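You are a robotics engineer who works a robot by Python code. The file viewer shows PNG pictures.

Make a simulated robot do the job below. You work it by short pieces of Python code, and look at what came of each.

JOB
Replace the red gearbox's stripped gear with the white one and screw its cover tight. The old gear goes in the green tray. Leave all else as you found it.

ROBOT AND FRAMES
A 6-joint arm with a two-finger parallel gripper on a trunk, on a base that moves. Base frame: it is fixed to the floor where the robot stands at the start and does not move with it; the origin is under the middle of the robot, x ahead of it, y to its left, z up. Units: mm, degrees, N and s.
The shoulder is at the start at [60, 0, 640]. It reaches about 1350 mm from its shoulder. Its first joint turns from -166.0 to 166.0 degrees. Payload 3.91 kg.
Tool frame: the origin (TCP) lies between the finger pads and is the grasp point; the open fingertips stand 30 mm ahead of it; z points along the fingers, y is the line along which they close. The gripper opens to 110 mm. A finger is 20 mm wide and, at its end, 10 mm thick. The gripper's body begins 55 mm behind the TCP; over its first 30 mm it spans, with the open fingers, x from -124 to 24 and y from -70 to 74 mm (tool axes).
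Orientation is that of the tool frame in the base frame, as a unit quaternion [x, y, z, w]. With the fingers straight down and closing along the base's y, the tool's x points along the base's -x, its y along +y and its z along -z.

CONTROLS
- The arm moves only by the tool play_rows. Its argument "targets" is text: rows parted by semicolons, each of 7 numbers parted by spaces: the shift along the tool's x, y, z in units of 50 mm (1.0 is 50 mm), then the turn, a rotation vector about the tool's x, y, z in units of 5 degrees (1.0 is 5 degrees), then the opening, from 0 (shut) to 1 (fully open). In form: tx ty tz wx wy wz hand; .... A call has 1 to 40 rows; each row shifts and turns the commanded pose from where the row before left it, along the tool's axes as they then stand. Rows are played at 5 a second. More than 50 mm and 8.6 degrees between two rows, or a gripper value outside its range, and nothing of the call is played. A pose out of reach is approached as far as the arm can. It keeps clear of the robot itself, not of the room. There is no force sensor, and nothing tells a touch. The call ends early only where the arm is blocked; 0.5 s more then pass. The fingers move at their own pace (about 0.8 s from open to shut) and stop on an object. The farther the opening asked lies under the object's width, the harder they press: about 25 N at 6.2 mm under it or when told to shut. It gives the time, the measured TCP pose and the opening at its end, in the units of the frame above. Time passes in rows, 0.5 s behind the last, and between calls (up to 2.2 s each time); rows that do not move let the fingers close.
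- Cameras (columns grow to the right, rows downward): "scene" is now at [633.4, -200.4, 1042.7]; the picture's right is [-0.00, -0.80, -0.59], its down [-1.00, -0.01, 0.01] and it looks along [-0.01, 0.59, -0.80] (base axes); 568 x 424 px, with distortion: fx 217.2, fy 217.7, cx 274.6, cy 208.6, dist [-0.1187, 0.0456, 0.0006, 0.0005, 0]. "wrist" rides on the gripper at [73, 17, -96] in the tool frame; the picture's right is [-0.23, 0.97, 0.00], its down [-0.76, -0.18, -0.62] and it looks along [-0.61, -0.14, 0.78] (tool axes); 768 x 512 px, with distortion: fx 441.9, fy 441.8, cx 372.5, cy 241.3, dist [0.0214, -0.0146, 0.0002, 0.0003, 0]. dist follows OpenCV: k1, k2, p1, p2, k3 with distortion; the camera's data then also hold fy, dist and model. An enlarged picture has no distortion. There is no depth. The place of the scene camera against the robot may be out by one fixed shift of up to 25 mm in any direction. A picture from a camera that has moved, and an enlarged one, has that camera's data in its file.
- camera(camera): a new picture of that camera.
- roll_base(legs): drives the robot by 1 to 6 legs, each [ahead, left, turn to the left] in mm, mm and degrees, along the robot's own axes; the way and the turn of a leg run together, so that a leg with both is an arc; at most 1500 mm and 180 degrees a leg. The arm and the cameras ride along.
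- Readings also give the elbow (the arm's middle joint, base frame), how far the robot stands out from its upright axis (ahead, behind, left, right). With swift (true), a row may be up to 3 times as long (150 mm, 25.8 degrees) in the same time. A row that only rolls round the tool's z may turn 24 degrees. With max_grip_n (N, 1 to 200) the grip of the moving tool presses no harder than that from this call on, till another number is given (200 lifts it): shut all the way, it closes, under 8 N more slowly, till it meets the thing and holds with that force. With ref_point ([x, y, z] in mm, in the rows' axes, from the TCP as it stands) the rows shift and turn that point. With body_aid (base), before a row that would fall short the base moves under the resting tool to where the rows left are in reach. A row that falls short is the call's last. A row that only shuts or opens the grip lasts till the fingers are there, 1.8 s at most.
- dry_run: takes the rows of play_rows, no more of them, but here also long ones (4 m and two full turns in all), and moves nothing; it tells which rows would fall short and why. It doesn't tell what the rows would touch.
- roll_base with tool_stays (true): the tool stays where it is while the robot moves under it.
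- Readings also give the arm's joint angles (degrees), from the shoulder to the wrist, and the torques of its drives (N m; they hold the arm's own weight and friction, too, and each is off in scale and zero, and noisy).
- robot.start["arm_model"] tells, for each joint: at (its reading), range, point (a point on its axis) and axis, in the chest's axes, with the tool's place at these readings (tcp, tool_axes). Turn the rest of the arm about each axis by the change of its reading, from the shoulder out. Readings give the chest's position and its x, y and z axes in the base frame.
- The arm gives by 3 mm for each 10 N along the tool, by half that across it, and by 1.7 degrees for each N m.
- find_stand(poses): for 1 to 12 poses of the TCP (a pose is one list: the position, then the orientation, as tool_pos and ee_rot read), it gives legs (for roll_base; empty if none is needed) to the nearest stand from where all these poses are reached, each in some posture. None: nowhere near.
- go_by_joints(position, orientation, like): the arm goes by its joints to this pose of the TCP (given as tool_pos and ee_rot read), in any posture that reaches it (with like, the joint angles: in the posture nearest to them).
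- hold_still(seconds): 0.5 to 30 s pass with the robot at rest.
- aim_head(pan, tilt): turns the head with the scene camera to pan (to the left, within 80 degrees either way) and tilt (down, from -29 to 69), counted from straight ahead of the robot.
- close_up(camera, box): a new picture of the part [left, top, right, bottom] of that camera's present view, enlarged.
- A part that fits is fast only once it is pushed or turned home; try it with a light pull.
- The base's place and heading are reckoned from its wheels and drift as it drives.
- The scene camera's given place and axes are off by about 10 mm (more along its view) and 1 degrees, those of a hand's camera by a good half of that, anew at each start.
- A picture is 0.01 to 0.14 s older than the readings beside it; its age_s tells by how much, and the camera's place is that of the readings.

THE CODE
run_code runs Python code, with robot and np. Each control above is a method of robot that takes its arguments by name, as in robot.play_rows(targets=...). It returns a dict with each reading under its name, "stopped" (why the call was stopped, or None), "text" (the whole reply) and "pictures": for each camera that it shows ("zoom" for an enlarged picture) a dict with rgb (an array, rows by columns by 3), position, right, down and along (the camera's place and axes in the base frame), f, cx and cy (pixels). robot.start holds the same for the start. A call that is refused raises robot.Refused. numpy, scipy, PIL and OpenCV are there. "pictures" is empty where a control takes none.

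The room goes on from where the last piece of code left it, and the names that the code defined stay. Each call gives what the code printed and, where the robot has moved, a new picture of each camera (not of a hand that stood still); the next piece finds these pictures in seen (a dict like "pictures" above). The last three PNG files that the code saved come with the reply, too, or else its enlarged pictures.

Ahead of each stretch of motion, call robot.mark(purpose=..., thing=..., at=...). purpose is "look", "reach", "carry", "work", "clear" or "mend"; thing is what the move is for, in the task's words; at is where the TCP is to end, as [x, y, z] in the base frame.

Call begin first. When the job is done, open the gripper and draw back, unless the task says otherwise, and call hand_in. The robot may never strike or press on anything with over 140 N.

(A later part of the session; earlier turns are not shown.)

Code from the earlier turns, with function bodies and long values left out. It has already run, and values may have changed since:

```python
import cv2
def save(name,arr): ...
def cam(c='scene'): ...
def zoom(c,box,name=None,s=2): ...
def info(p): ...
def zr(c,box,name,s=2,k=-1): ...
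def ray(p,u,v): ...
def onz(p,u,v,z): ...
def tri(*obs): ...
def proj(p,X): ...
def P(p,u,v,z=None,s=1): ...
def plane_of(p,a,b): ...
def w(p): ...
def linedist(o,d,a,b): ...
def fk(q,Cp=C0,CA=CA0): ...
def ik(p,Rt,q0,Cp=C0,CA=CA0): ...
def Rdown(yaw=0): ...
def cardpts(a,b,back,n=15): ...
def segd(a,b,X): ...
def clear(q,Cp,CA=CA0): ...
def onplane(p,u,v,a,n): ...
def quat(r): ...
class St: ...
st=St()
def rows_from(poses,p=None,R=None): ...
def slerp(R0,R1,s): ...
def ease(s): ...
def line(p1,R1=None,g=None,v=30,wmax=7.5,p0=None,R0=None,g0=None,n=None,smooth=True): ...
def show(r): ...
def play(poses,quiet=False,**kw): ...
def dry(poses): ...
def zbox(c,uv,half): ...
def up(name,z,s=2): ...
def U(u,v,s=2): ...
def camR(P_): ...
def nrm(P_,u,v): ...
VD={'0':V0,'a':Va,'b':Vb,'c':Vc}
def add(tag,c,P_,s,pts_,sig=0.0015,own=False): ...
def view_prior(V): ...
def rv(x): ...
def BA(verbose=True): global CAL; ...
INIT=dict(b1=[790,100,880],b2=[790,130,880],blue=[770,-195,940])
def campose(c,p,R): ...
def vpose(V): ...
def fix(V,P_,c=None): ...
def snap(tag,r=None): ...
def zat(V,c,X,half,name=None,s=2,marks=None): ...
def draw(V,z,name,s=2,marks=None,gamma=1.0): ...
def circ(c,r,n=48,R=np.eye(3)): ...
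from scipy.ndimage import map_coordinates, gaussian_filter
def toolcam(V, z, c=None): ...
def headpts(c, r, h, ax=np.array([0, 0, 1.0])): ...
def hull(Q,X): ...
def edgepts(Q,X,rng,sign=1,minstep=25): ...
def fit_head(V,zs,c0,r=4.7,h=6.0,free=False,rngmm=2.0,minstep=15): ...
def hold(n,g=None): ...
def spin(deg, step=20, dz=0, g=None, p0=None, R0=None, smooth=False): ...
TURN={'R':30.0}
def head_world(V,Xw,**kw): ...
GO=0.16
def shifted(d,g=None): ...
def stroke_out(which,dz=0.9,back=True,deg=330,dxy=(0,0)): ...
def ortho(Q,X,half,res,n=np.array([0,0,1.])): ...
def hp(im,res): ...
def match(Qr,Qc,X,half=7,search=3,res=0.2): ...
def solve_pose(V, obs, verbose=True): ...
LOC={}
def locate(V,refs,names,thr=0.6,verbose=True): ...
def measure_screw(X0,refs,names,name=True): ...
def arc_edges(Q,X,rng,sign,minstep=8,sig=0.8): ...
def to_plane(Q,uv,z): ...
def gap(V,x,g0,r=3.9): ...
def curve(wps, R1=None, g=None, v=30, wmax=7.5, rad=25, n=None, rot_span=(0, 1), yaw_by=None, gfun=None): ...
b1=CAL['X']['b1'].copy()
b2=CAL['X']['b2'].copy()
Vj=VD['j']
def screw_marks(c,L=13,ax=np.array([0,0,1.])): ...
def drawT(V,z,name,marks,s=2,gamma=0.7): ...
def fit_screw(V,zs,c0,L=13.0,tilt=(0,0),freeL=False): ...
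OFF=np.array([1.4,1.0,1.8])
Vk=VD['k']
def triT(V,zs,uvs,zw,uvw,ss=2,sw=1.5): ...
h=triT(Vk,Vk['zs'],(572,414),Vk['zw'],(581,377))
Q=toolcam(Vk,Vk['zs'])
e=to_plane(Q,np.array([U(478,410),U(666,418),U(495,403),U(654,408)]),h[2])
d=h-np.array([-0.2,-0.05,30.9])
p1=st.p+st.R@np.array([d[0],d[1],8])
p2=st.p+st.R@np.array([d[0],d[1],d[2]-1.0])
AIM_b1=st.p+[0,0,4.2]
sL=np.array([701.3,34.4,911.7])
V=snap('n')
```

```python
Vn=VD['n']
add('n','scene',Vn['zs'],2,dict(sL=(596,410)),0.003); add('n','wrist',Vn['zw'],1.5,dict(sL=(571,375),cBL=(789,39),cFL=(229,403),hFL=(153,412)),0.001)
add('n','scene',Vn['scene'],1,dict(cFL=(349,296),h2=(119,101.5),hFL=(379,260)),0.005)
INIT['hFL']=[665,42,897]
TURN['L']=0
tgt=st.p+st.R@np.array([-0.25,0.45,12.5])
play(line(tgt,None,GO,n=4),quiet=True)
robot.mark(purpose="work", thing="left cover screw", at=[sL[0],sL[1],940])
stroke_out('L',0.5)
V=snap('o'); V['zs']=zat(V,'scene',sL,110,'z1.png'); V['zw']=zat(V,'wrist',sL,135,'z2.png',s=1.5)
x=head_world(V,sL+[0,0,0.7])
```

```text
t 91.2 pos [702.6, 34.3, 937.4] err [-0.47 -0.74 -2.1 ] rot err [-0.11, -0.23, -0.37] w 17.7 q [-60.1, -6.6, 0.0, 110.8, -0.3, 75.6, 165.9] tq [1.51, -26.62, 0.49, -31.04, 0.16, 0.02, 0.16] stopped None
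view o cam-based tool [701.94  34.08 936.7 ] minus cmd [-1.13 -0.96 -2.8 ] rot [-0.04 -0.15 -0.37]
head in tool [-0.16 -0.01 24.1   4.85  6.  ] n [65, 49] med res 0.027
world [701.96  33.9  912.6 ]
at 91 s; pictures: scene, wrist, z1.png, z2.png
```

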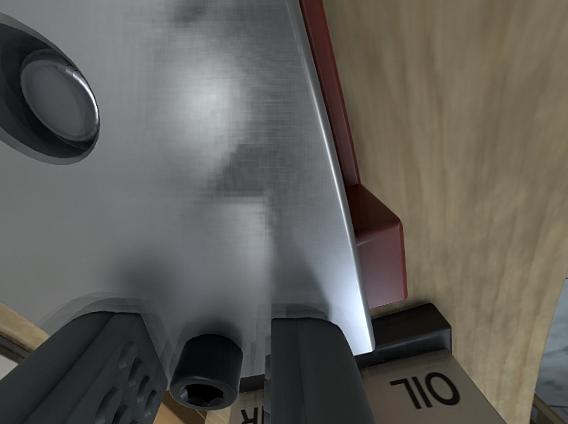

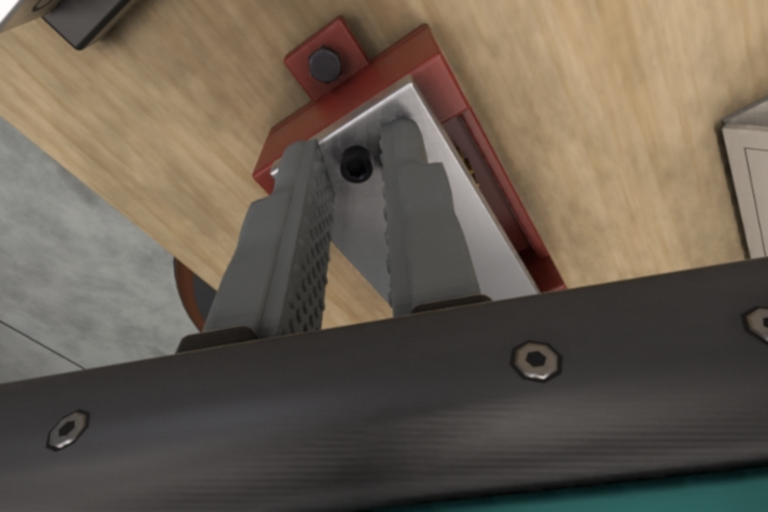

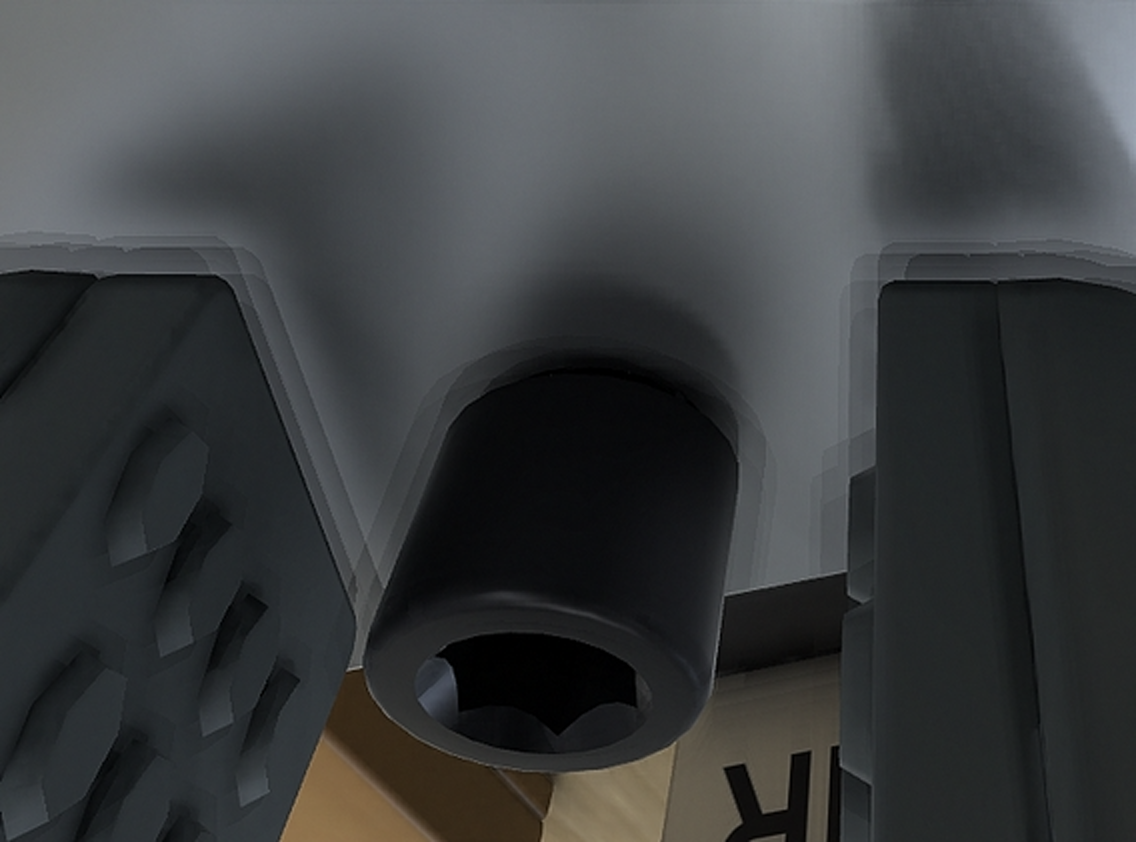

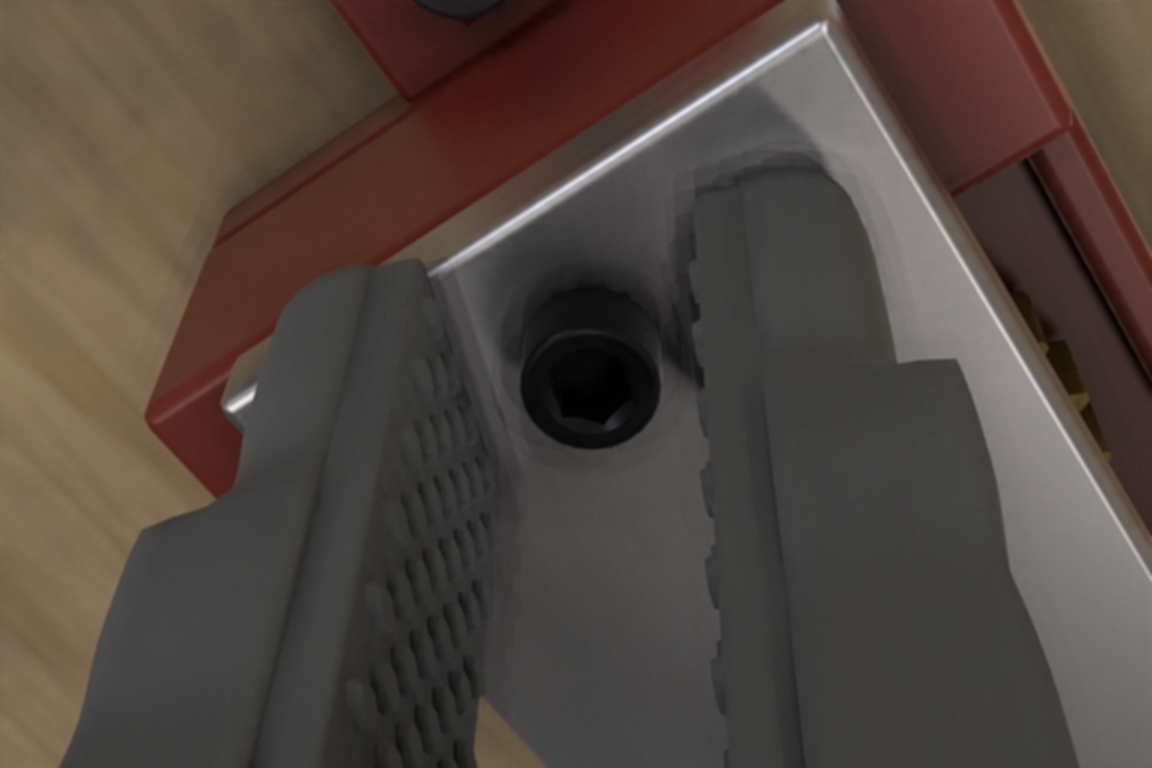

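```python
def stroke_out(which,dz=0.9,back=True,deg=330,dxy=(0,0)):
    p=st.p+st.R@np.array([dxy[0],dxy[1],0]); R=st.R
    seq=[(p,R,0.0)] if not any(dxy) else [(p,R,st.g),(p,R,0.0)]
    p=p+np.array([0,0,dz]); seq+=[(p,R,0.0)]
    seq+=spin(-deg,23.6,p0=p,R0=R,g=0.0); R=seq[-1][1]; seq+=[(p,R,0.0)]*2
    if back: seq+=[(p,R,GO)]+spin(deg,23.6,p0=p,R0=R,g=GO)
    TURN[which]+=deg
    return play(seq)
def hexang(V,x,keys=('zs','zw'),out=None):
    # world angle (mod 60) of the socket's corners
    p,R=vpose(V); Xw=p+R@np.array(x); res=[]; tiles=[]
    for k in keys:
        Q=fix(V,V[k]); im=ortho(Q,Xw+[0,0,-0.35],5.2,0.04)
        if im is None: res.append(None); continue
        g=np.log(im.astype(float).mean(2)+5); c=(im.shape[0]-1)/2
        a0=np.arctan2(*(Xw-Q['position'])[[1,0]]); a=a0+np.radians(np.arange(-60,60,1.0)); z=0
        for r_ in (2.55,2.62,2.7):
            pr=map_coordinates(g,[c+r_/0.04*np.sin(a),c+r_/0.04*np.cos(a)],order=1); pr=pr-np.polyval(np.polyfit(a,pr,1),a); z+=(pr*np.exp(6j*a)).sum()
        ang=np.degrees(np.angle(-z))/6%60; res.append(round(ang,1))
        im=np.ascontiguousarray((255*np.clip(im/90.,0,1)**0.6).astype(np.uint8))
        for j in range(6):
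            t=np.radians(ang+60*j); cv2.line(im,(int(c+85*np.cos(t)),int(c+85*np.sin(t))),(int(c+110*np.cos(t)),int(c+110*np.sin(t))),(0,255,0),1)
        tiles.append(im[::-1])
    if out is not None: out.append(np.vstack(tiles))
    return res
stroke_out('L',0.92); stroke_out('L',0.92)
V=snap('p'); V['zs']=zat(V,'scene',sL+[0,0,2.5],110,'z1.png'); V['zw']=zat(V,'wrist',sL,135)
xp=head_world(V,sL+[0,0,2.6]); print('gap',np.round(gap(V,xp,2.6),2))
tl=[]
for t,x in (('d',[1.62,1.39,37.96]),('h',[-0.56,-0.33,24.11]),('i',[0.7,0.63,24.6]),('m1',[0.04,-0.29,23.88]),('m2',[-0.21,0.82,24.06]),('n',[-0.27,0.49,37.4]),('o',[-0.16,-0.01,24.1]),('p',xp)):
    print(t,hexang(VD[t],x,out=tl))
save('z2.png',np.hstack([cv2.resize(t_,(200,400)) for t_ in tl]))
```

```text
t 98.8 pos [702.8, 34.6, 938.4] err [-0.27 -0.44 -2.02] rot err [0.03, -0.41, -0.27] w 17.5 q [-60.1, -6.6, 0.0, 110.7, -0.3, 75.7, 165.8] tq [1.45, -26.77, 0.32, -30.94, 0.11, 0.0, 0.15] stopped None
t 106.4 pos [702.0, 36.3, 941.1] err [-1.07  1.26 -0.24] rot err [0.03, -0.41, -0.37] w 17.9 q [-60.1, -6.7, 0.0, 110.6, -0.3, 75.8, 166.0] tq [1.69, -26.93, 0.19, -31.28, 0.12, 0.01, 0.18] stopped None
view p cam-based tool [700.    34.28 940.08] minus cmd [-3.07 -0.76 -1.26] rot [ 0.08 -0.13 -0.38]
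head in tool [-0.36  0.19 25.39  4.85  6.  ] n [63, 49] med res 0.03
world [700.14  33.92 914.68]
gap [ 2.17  3.91 38.    0.01]
d [np.float64(57.3), np.float64(3.1)]
h [np.float64(28.9), np.float64(32.3)]
i [np.float64(55.7), np.float64(57.2)]
m1 [np.float64(18.3), np.float64(15.7)]
m2 [np.float64(38.6), np.float64(47.8)]
n [np.float64(59.3), np.float64(3.3)]
o [np.float64(19.3), np.float64(18.1)]
p [np.float64(18.9), np.float64(16.4)]
at 106 s; pictures: scene, wrist, z1.png, z2.png
```

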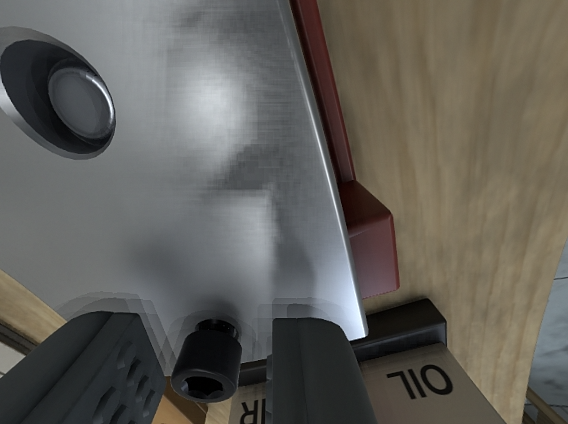

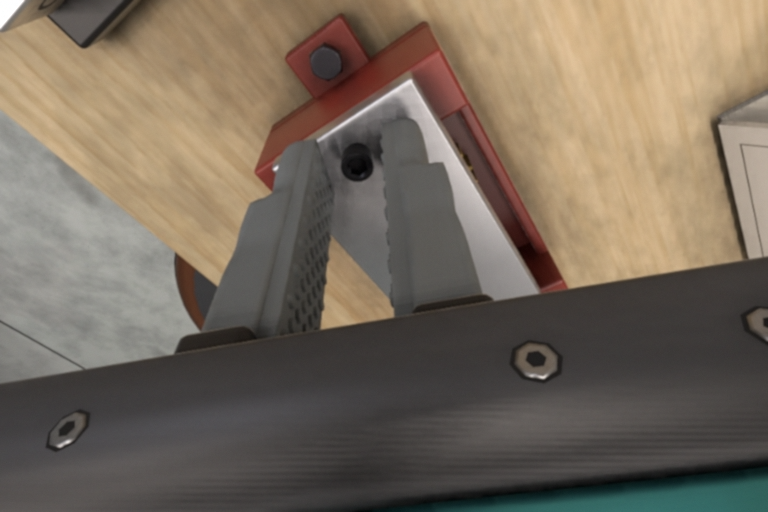

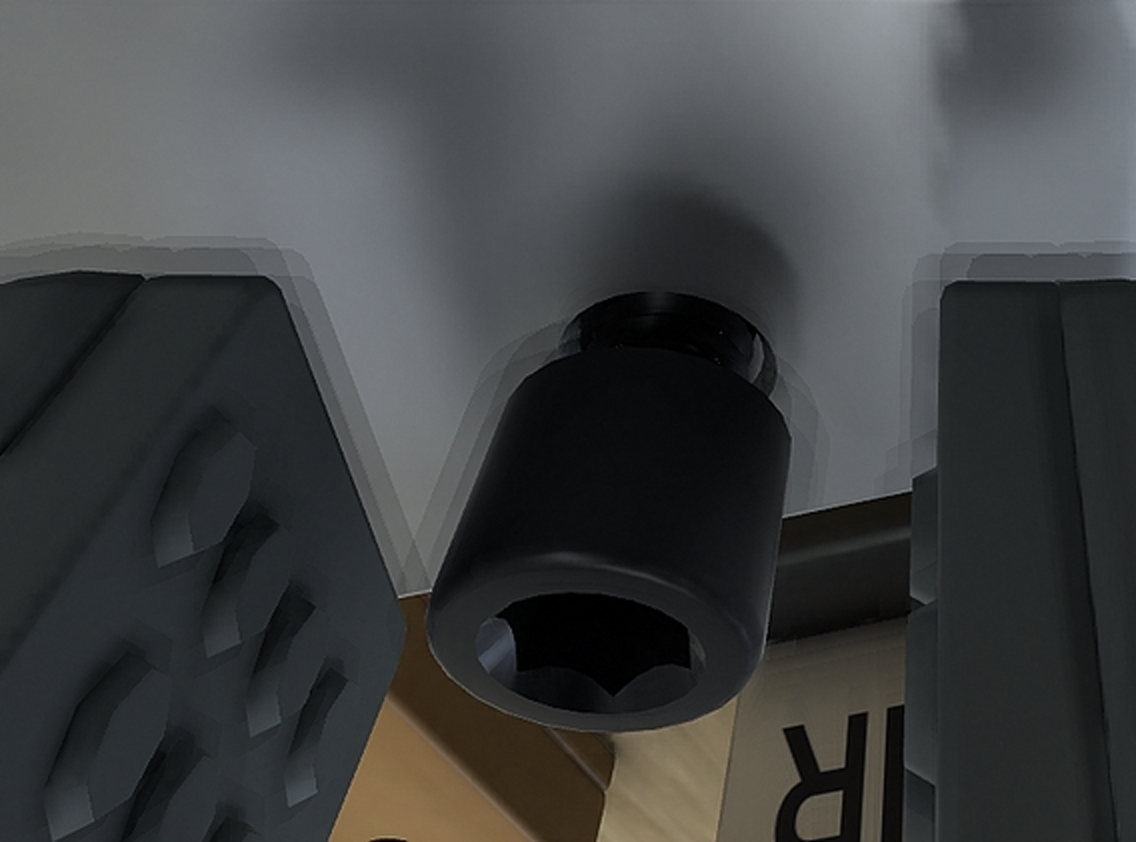

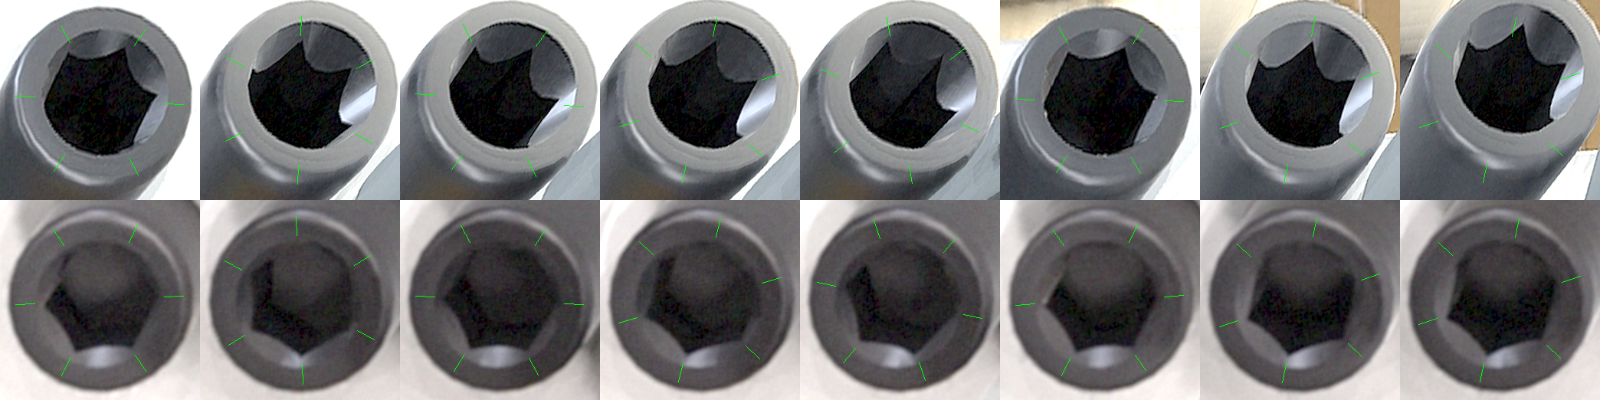

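```python
Vp=VD['p']
xp=fit_head(Vp,[Vp['zs'],Vp['zw']],[-0.2,0,24.4],r=4.85,rngmm=1.2)[:3]; print(gap(Vp,xp,2.7))
drawT(Vp,Vp['zs'],'z1.png',[circ(xp,4.4),circ(xp+[0,0,6],4.85)])
```

```text
head in tool [-0.16  0.25 25.03  4.85  6.  ] n [50, 49] med res 0.024
(np.float64(2.6685121172916695), np.float64(3.9335397899692137), 38, np.float64(0.014512038549121975))
at 106 s; pictures: z1.png
```

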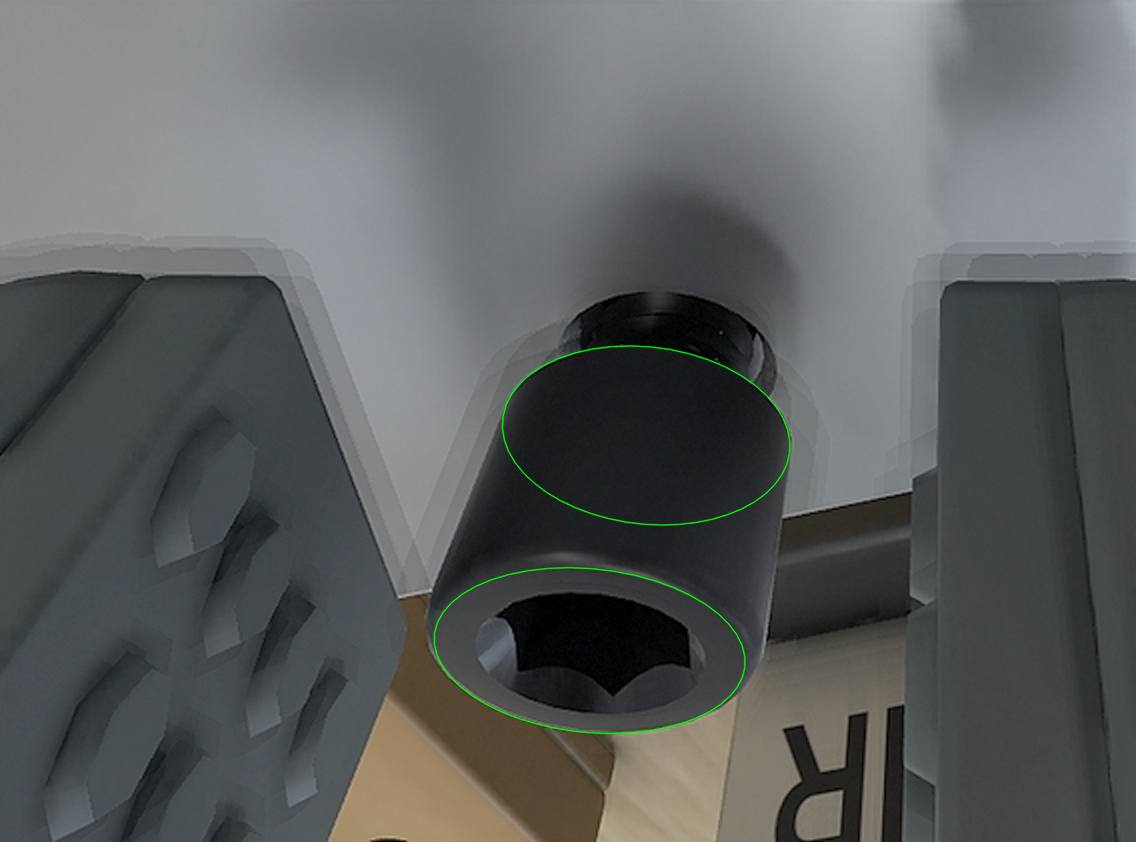

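```python
stroke_out('L',0.6); stroke_out('L',0.9,back=False,deg=300)
robot.mark(purpose="carry", thing="left cover screw", at=[793,156,909])
r=play(line(st.p+[0,0,14],n=4))
V=snap('q'); p,R=vpose(V); Xh=p+R@np.array([0,0,33.])
V['zs']=zat(V,'scene',Xh,120); V['zw']=zat(V,'wrist',Xh,65)
c,ax,tip,L=fit_screw(V,[V['zs'],V['zw']],[0,0,24.8],L=13.25)
drawT(V,V['zs'],'z1.png',screw_marks(c,L,ax))
```

```text
t 113.9 pos [702.5, 35.9, 941.2] err [-0.57  0.86 -0.74] rot err [0.1, -0.5, -0.27] w 17.3 q [-60.1, -6.7, 0.0, 110.7, -0.4, 75.7, 165.8] tq [1.17, -26.94, 0.24, -29.82, 0.1, 0.02, 0.16] stopped None
t 117.7 pos [701.9, 34.4, 939.0] err [-1.17 -0.64 -3.84] rot err [-0.21, -0.14, -0.18] w 9.0 q [-60.0, -6.7, 0.0, 110.5, -0.1, 76.1, -134.4] tq [0.91, -27.14, 0.67, -31.13, 0.1, 0.01, 0.24] stopped None
t 119.2 pos [701.3, 35.3, 954.7] err [-1.77  0.26 -2.14] rot err [-0.11, -0.01, -0.3] w 9.0 q [-60.0, -6.9, 0.0, 109.2, -0.1, 77.5, -134.2] tq [1.66, -27.73, 0.43, -31.32, 0.19, -0.06, 0.22] stopped None
view q cam-based tool [701.78  34.71 955.69] minus cmd [-1.29 -0.34 -1.15] rot [ 0.15 -0.19 -0.31]
screw top [ 0.03 -0.03 24.13] tilt deg [0.39 0.24] L 13.25 tip [ 0.16  0.05 43.38] n [9, 53, 37, 30] med 0.024
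at 119 s; pictures: scene, wrist, z1.png
```

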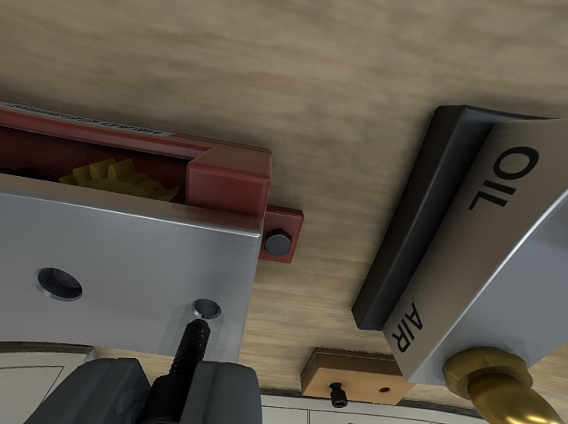

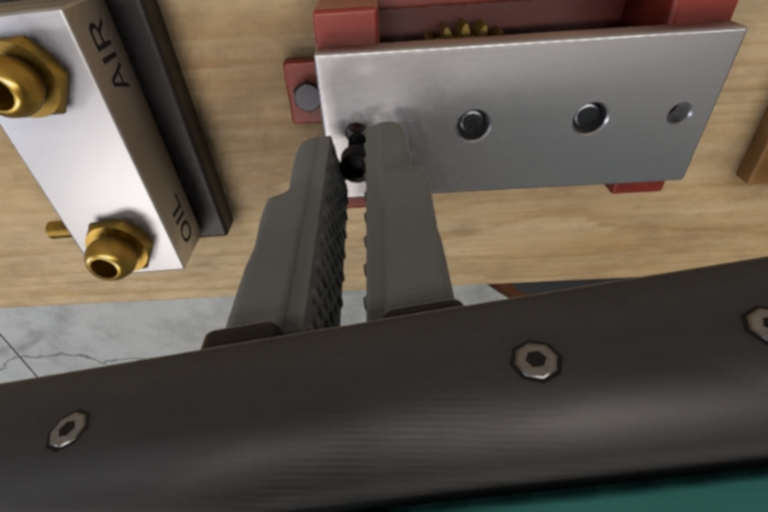

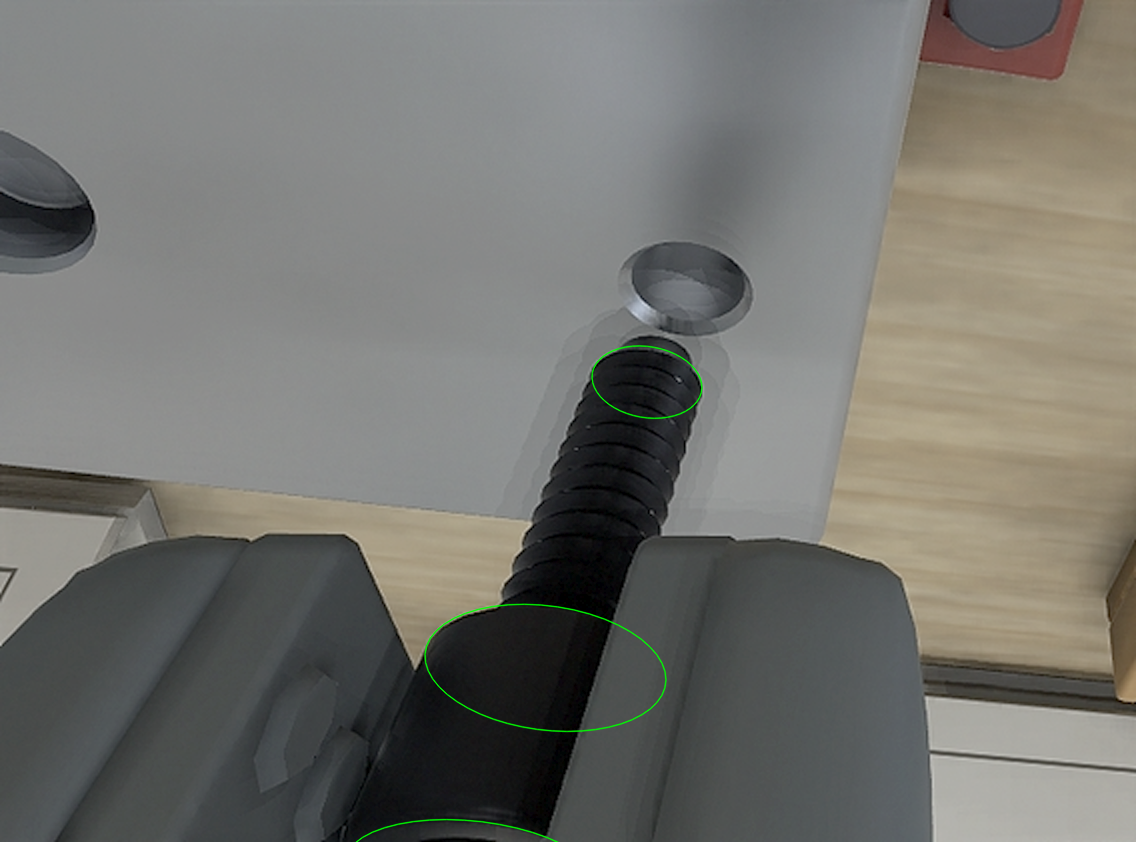

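```python
Vq=VD['q']
Vq['zw2']=zoom('wrist',[270,0,768,230])
add('q','wrist',Vq['wrist'],1,dict(h2=(473.5,124.5),h1=(590.5,117.5),oR=(680,112.5),cBL=(317,54),cBR=(745,28),cFR=(682,179)),0.0015)
add('q','scene',Vq['zs'],2,dict(oL=(685,289)),0.003); add('q','scene',Vq['scene'],1,dict(h2=(59,283.5),b2=(385,390),cFL=(261,236),hFL=(270,177)),0.005)
add('j','scene',Vj['zs'],2,dict(oR=(703,198),cBR=(261,222),hBR=(233,186)),0.003); add('j','wrist',Vj['zw'],1.5,dict(oR=(577,197)),0.001); add('j','wrist',Vj['wrist'],1,dict(h1=(291.5,63.5),cBR=(433,104),hBR=(455,73)),0.002)
INIT.update(oR=[710.3,-71.3,905.5],oL=[701.3,34.5,905.5])
BA()
CAL['T'].update({k:v for k,v in LOC.items() if k not in CAL['T']})
b2=CAL['X']['b2'].copy()
r=play(curve([[st.p[0],st.p[1],975],[b2[0]+1.4,b2[1]+1,975],b2+OFF+[0,0,56]],Rdown(95),v=32,rad=30))
V=snap('r')
V['zs']=zat(V,'scene',b2,90,'z1.png',marks=[[b2]])
V['zw']=zat(V,'wrist',b2,120,'z2.png',s=1.5,marks=[[b2]])
```

```text
mw [-12.06   0.55   5.05   0.45   0.45   0.37] +- [0.33 0.25 0.34 0.13 0.1  0.1 ]
ms [ 3.9   3.16  4.77  0.19  0.77 -0.76] +- [0.1  0.34 0.57 0.1  0.08 0.07]
d [-2.35 13.75 -7.6 ] +- [0.08 0.08 0.66]
drift [ 6.02 -3.43  0.36] +- [0.64 0.66 0.13]
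fx 9.3 +- 0.06
fy 0.78 +- 0.05
0 [ 0.09 -0.35 -0.02  0.   -0.01 -0.05]
a [-0.07  0.34  0.5   0.01 -0.02  0.  ]
b [ 0.07  0.29 -0.38  0.02 -0.01  0.02]
c [ 0.82 -0.38 -0.16  0.05 -0.01  0.04]
d [ 0.55  0.79  0.65 -0.02  0.02 -0.04]
f [ 0.39 -0.16  0.58 -0.01  0.05 -0.07]
g [-1.    0.15 -0.39  0.07  0.02 -0.03]
h [-0.88  0.59 -0.2   0.03 -0.03 -0.02]
j [ 0.18 -1.38  0.   -0.05 -0.02 -0.02]
k [-0.1   0.2   0.06  0.01 -0.   -0.  ]
n [ 0.39 -0.23  0.07 -0.02 -0.01  0.01]
q [-0.72 -0.16 -0.66 -0.05 -0.    0.05]
b1 [795.95 121.86 872.77] [0.43 0.54 0.44]
b2 [794.57 158.08 872.89] [0.48 0.58 0.48]
blue [ 777.53 -185.73  940.71] [0.62 0.6  0.79]
bolt [712.04 -90.94 870.57] [0.29 0.29 0.44]
cBL [725.83  47.2  905.51] [0.29 0.34 0.4 ]
cBR [736.31 -79.06 905.45] [0.26 0.26 0.25]
cFL [675.64  43.13 905.63] [0.31 0.34 0.33]
cFR [685.93 -83.25 905.48] [0.26 0.26 0.26]
h1 [707.96 -42.31 905.55] [0.24 0.24 0.25]
h2 [704.79  -4.1  905.69] [0.26 0.26 0.27]
hBR [746.42 -78.14 897.08] [0.27 0.26 0.28]
hFL [665.55  42.45 896.87] [0.34 0.35 0.42]
hFR [676.03 -84.09 897.34] [0.27 0.27 0.3 ]
oL [772.68  28.65 851.1 ] [31193211.32  2744371.01 24188909.97]
oR [710.23 -71.1  905.92] [0.28 0.28 0.31]
sL [701.59  34.94 911.57] [0.29 0.32 0.31]
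sR [710.31 -71.04 911.88] [0.25 0.25 0.24]
sRh [710.36 -70.96 912.38] [0.27 0.27 0.28]
rms 0.6237350310934101
t 123.1 pos [795.9, 159.2, 930.6] err [-0.07  0.12 -0.09] rot err [0.18, -0.32, 0.03] w 9.0 q [-58.4, 8.0, 0.0, 95.5, -0.2, 76.0, -36.1] tq [1.27, -50.4, 0.03, -30.93, -0.03, -0.1, 0.11] stopped None
view r cam-based tool [795.01 158.75 929.05] minus cmd [-0.96 -0.33 -1.65] rot [ 0.09 -0.42 -0.02]
at 123 s; pictures: scene, wrist, z1.png, z2.png
```

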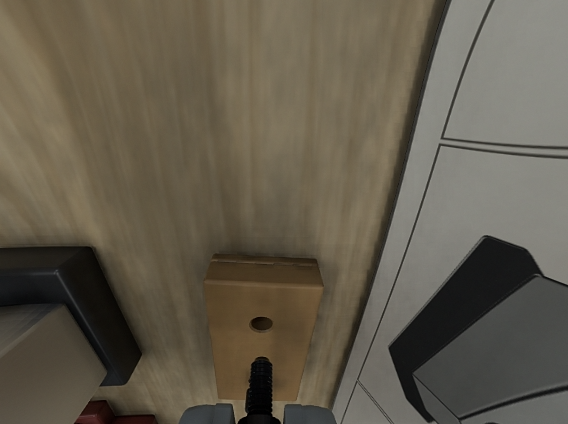

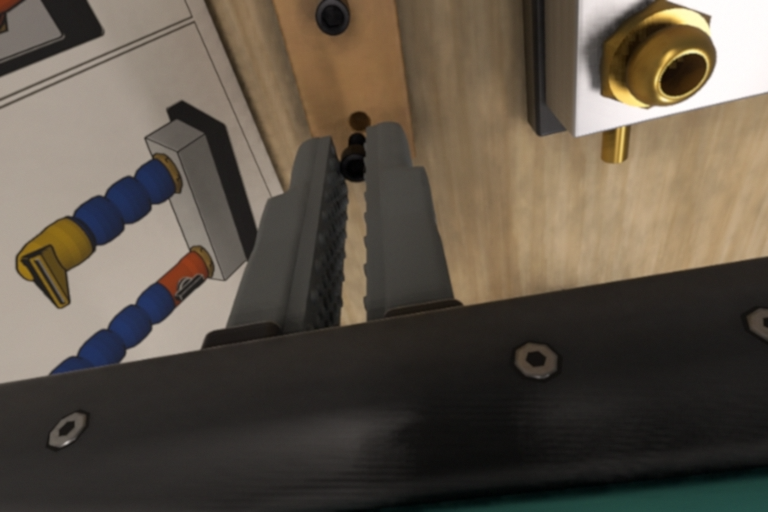

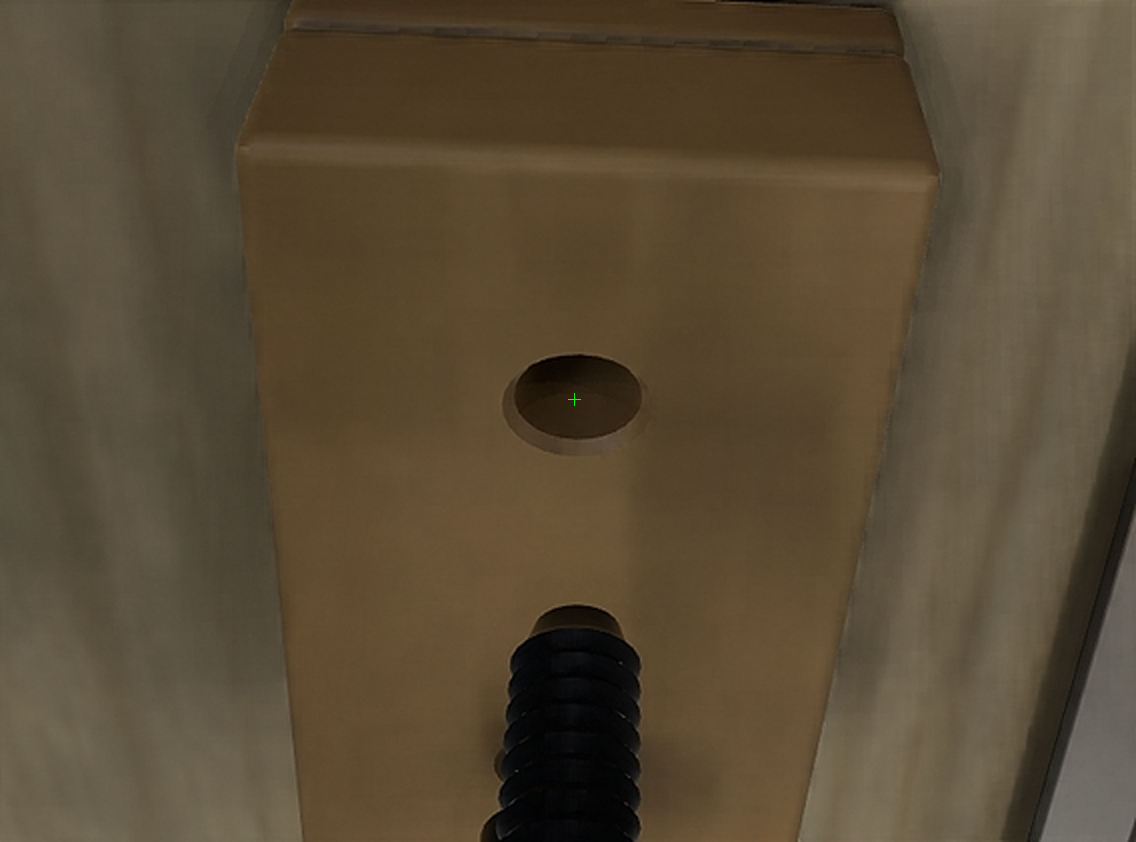

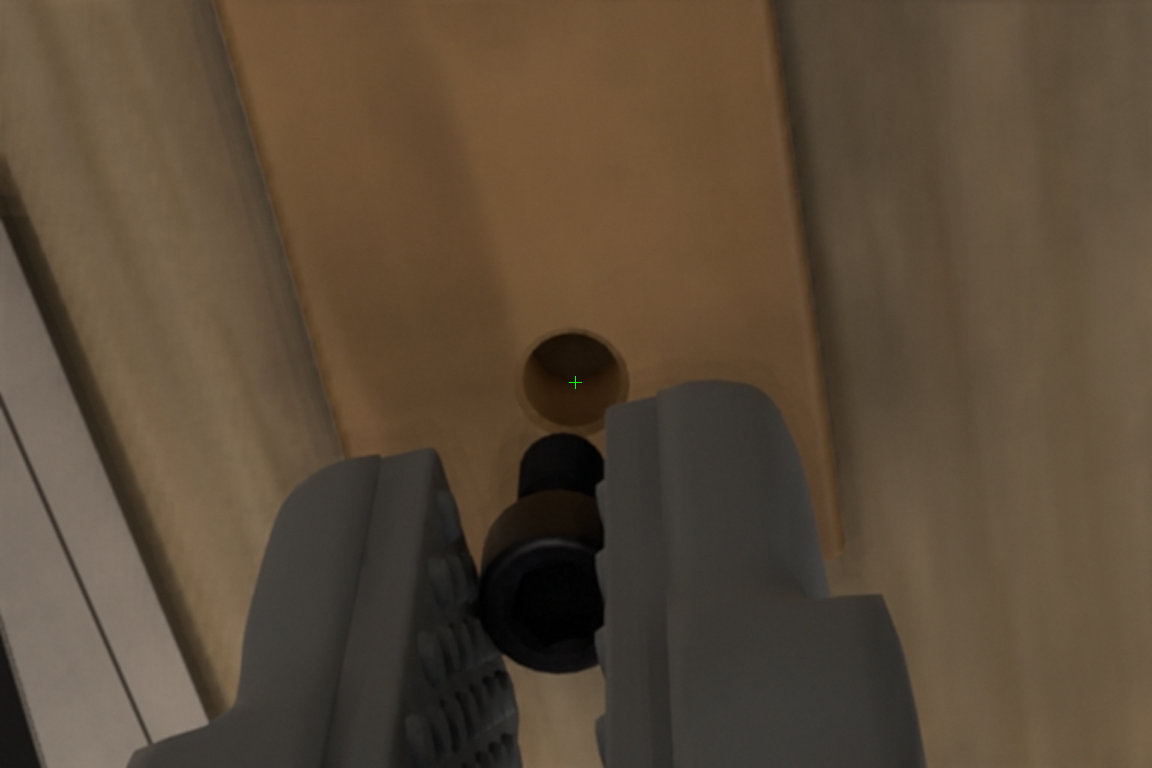

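```python
Vr=VD['r']
h=triT(Vr,Vr['zs'],(576,405),Vr['zw'],(573,382))
add('r','scene',Vr['zs'],2,dict(b2=(576,405)),0.002); add('r','wrist',Vr['zw'],1.5,dict(b2=(573,382)),0.001)
d=h-np.array([0.15,0.05,24.13+11.4]); print(d)
p1=st.p+st.R@np.array([d[0],d[1],6]); p2=st.p+st.R@d
r=play(line(p1,n=2)+line(p2,p0=p1,n=5))
AIM_b2=st.p.copy()
V=snap('s'); V['zs']=zoom('scene',[160,330,360,424],'z1.png')
```

```text
in tool [ 0.8  0.8 55.9] [0.03, 0.03]
[ 0.65  0.75 20.37]
t 124.7 pos [795.1, 158.4, 909.4] err [-0.19  0.04 -0.92] rot err [0.25, -0.23, -0.22] w 9.0 q [-58.3, 8.2, 0.0, 97.5, -0.1, 73.8, -36.1] tq [1.45, -51.23, 0.27, -30.67, 0.16, -0.33, 0.21] stopped None
view s cam-based tool [794.47 156.22 910.05] minus cmd [-0.82 -2.15 -0.27] rot [ 0.25 -0.39 -0.03]
at 125 s; pictures: scene, wrist, z1.png
```

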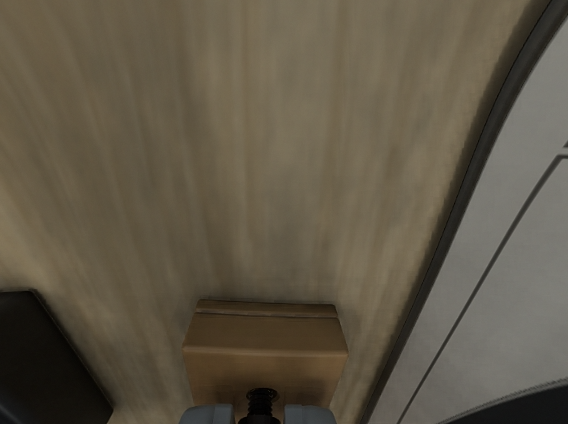

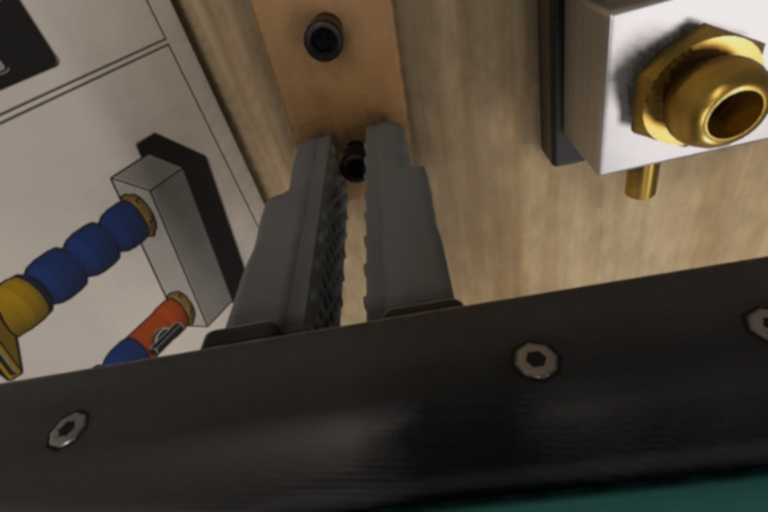

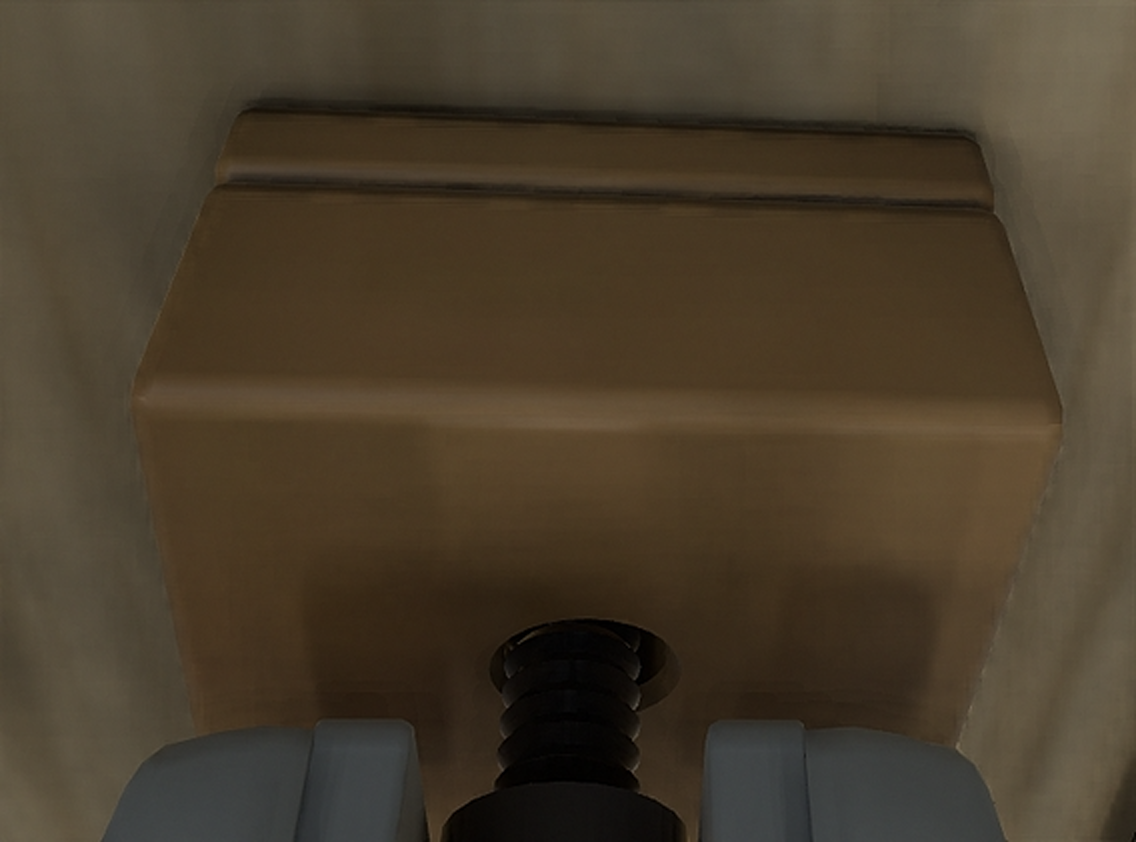

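```python
def ortho_map(Q,x0,x1,y0,y1,z,res=0.5):
    ys=np.arange(y1,y0,-res); xs=np.arange(x1,x0,-res); gy,gx=np.meshgrid(ys,xs)
    P_=np.stack([gx.ravel(),gy.ravel(),np.full(gx.size,z)],1); c=P_-Q['position']; c=np.stack([c@Q['right'],c@Q['down'],c@Q['along']],1)
    bad=c[:,2]<5; c[bad,2]=5; x=c[:,0]/c[:,2]; y=c[:,1]/c[:,2]
    if 'dist' in Q:
        k1,k2,p1,p2,k3=Q['dist']; r2=x*x+y*y; f=1+k1*r2+k2*r2*r2; bad|=r2>3.5; x,y=x*f,y*f
    u=Q['f']*x+Q['cx']; v=Q.get('fy',Q['f'])*y+Q['cy']; u[bad]=-10
    im=cv2.remap(Q['rgb'],u.reshape(gx.shape).astype(np.float32),v.reshape(gx.shape).astype(np.float32),cv2.INTER_CUBIC)
    for xx in range(int(np.ceil(x0/50))*50,int(x1),50):
        r_=int((x1-xx)/res); cv2.line(im,(0,r_),(im.shape[1],r_),(0,255,255),1); cv2.putText(im,str(xx),(2,r_-2),0,0.45,(0,255,255),1)
    for yy in range(int(np.ceil(y0/50))*50,int(y1),50):
        c_=int((y1-yy)/res); cv2.line(im,(c_,0),(c_,im.shape[0]),(0,255,255),1); cv2.putText(im,str(yy),(c_+2,12),0,0.45,(0,255,255),1)
    return im
# bench height by texture agreement
Qa=fix(VD['c'],VD['c']['scene'],'scene'); Qb=fix(VD['c'],VD['c']['wrist'],'wrist'); Qc=fix(VD['b'],VD['b']['scene'],'scene')
for X in ([775,-100],[790,-60],[640,-90]):
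    sc=[]
    for z in np.arange(848,868,1.0):
        a=ortho(Qa,np.array([*X,z]),15,0.4); b=ortho(Qb,np.array([*X,z]),15,0.4)
        if a is None or b is None: sc.append(0); continue
        sc.append(cv2.matchTemplate(hp(a,0.25),hp(b,0.25),cv2.TM_CCOEFF_NORMED)[0,0])
    print(X,848+np.argmax(sc),max(sc))
ZB=857.0
save('z1.png',ortho_map(Qc,560,900,-250,260,ZB,0.45))
```

```text
[775, -100] 848 0
[790, -60] 848 0
[640, -90] 859 0.2902737
at 125 s; pictures: z1.png
```

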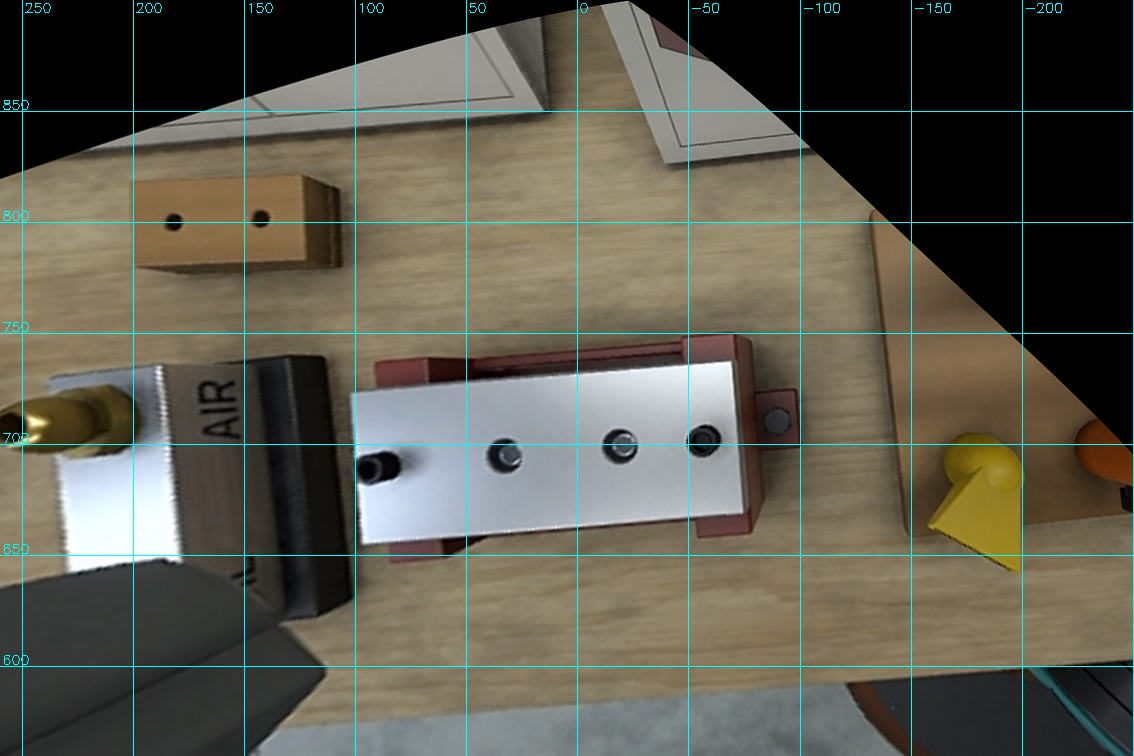

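```python
robot.mark(purpose="clear", thing="left cover screw", at=[794,158,960])
play([(st.p,st.R,GO)],quiet=True)
X=CAL['X']; CC=(X['cBL']+X['cBR']+X['cFL']+X['cFR'])/4; u=X['h2']-X['h1']; u2=X['sL']-X['sR']; CY=np.degrees(np.arctan2(u2[1],u2[0])); print(CC,CY,np.degrees(np.arctan2(u[1],u[0])))
robot.mark(purpose="reach", thing="gearbox cover", at=[CC[0],CC[1],929])
OFF=np.array([1.2,0.8,1.8])
G_cov=np.array([CC[0],CC[1],929.0])+OFF
r=play(curve([[st.p[0],st.p[1],972],[G_cov[0],G_cov[1],975],G_cov],Rdown(CY+0.2),v=30,rad=28,gfun=lambda s:GO if s<0.27 else 0.58))
V=snap('t')
V['zw']=zat(V,'wrist',CC,200,'z2.png',s=1.5,marks=[circ(X['h1'],5.5),circ(X['h2'],5.5)])
```

```text
[705.92 -18.   905.52] 94.70650226435926 94.7343922705133
t 128.6 pos [707.3, -18.6, 928.8] err [ 0.18 -1.4  -2.  ] rot err [0.08, -0.08, 0.04] w 63.4 q [-56.4, -10.7, 0.0, 115.5, 0.0, 74.9, -38.1] tq [1.42, -21.46, 0.32, -30.82, 0.19, -0.29, 0.21] stopped None
view t cam-based tool [707.66 -18.14 928.12] minus cmd [ 0.53 -0.95 -2.68] rot [ 0.1  -0.22  0.  ]
at 129 s; pictures: scene, wrist, z2.png
```

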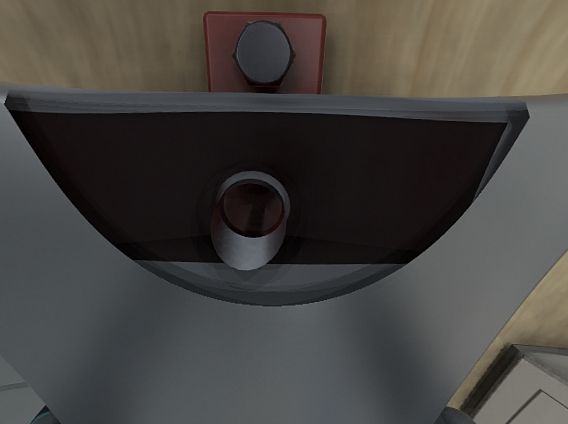

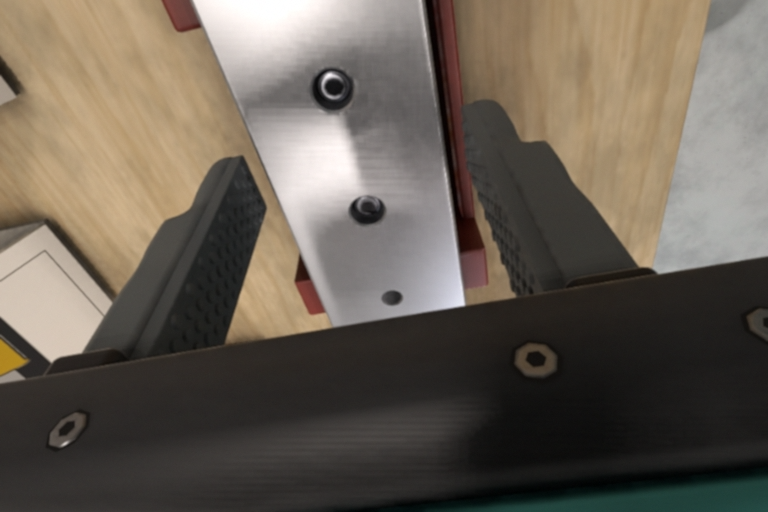

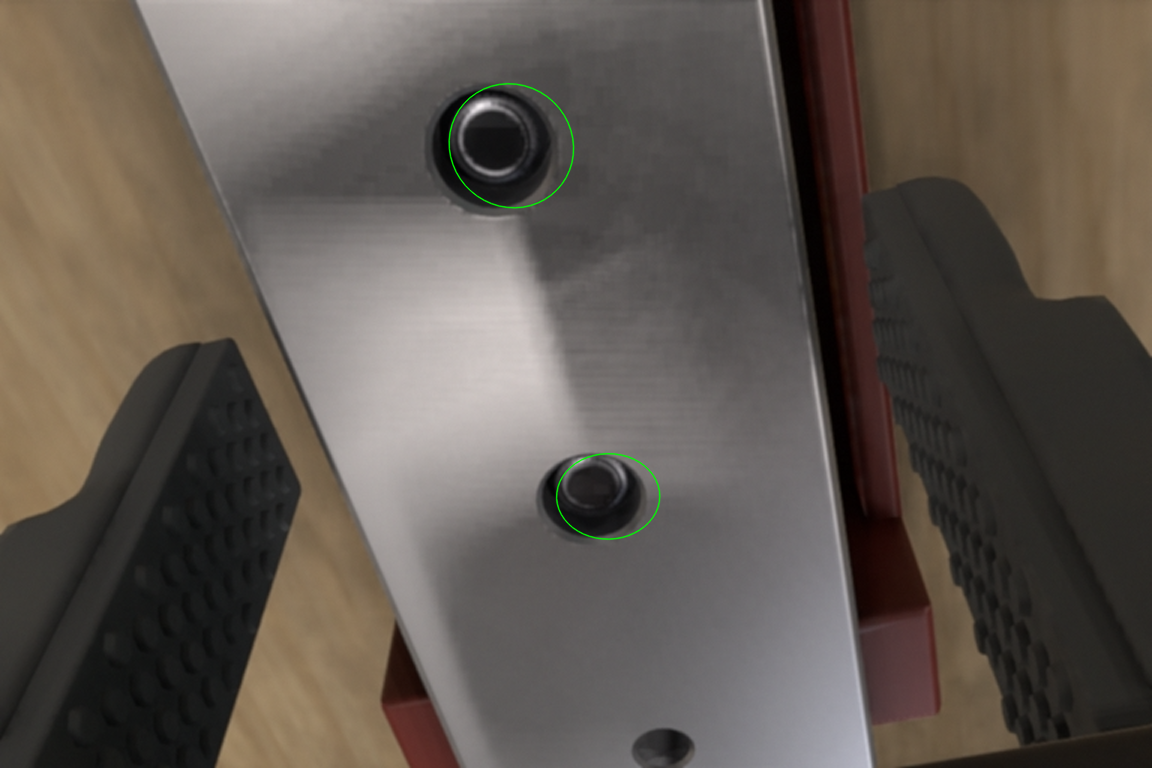

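```python
Vt=VD['t']; CAL['X']['oL']=np.r_[CAL['X']['sL'][:2],905.6]
def obs_of(V,z,s,pts_,sig):
    c='wrist' if z['rgb'].shape[1]==768 else 'scene'
    return [(c,CAL['X'][k] if isinstance(k,str) else np.array(k),nrm(z,*U(u,v,s)),sig) for k,(u,v) in pts_.items()]
p,R=solve_pose(Vt,obs_of(Vt,Vt['zw'],1.5,dict(h1=(493,150),h2=(592,498),oL=(663,749),hFL=(937,710)),0.001))
print('cover centre in tool',R.T@(CC-p),'axis',R.T@(u2/np.linalg.norm(u2)))
```

```text
located t [705.95 -18.34 928.63] minus cmd [-1.18 -1.15 -2.17] rot [ 0.11 -0.19  0.02] n 4 res [0.2 0.2 0.7 0.9]
cover centre in tool [-0.31  0.07 23.11] axis [-1. -0.  0.]
at 129 s; pictures: none, as the robot has not moved
```

```python
robot.mark(purpose="carry", thing="gearbox cover", at=[790,30,889])
G_cov=st.p.copy(); R_cov=st.R.copy()
r=play([(st.p,st.R,0.0)]+line(st.p+[0,0,16],None,0.0,n=5))
V=snap('u')
V['zw']=zat(V,'wrist',CC+[0,0,16],200,'z2.png',s=1.5)
```

```text
t 130.4 pos [707.6, -17.3, 945.2] err [ 0.48 -0.1  -1.6 ] rot err [0.01, -0.16, 0.04] w 52.0 q [-56.4, -10.9, 0.0, 114.1, 0.0, 76.6, -38.1] tq [1.63, -22.84, 0.74, -32.62, 0.09, -0.2, 0.23] stopped None
view u cam-based tool [706.61 -18.26 945.09] minus cmd [-0.51 -1.07 -1.71] rot [ 0.02 -0.09  0.11]
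at 130 s; pictures: scene, wrist, z2.png
```

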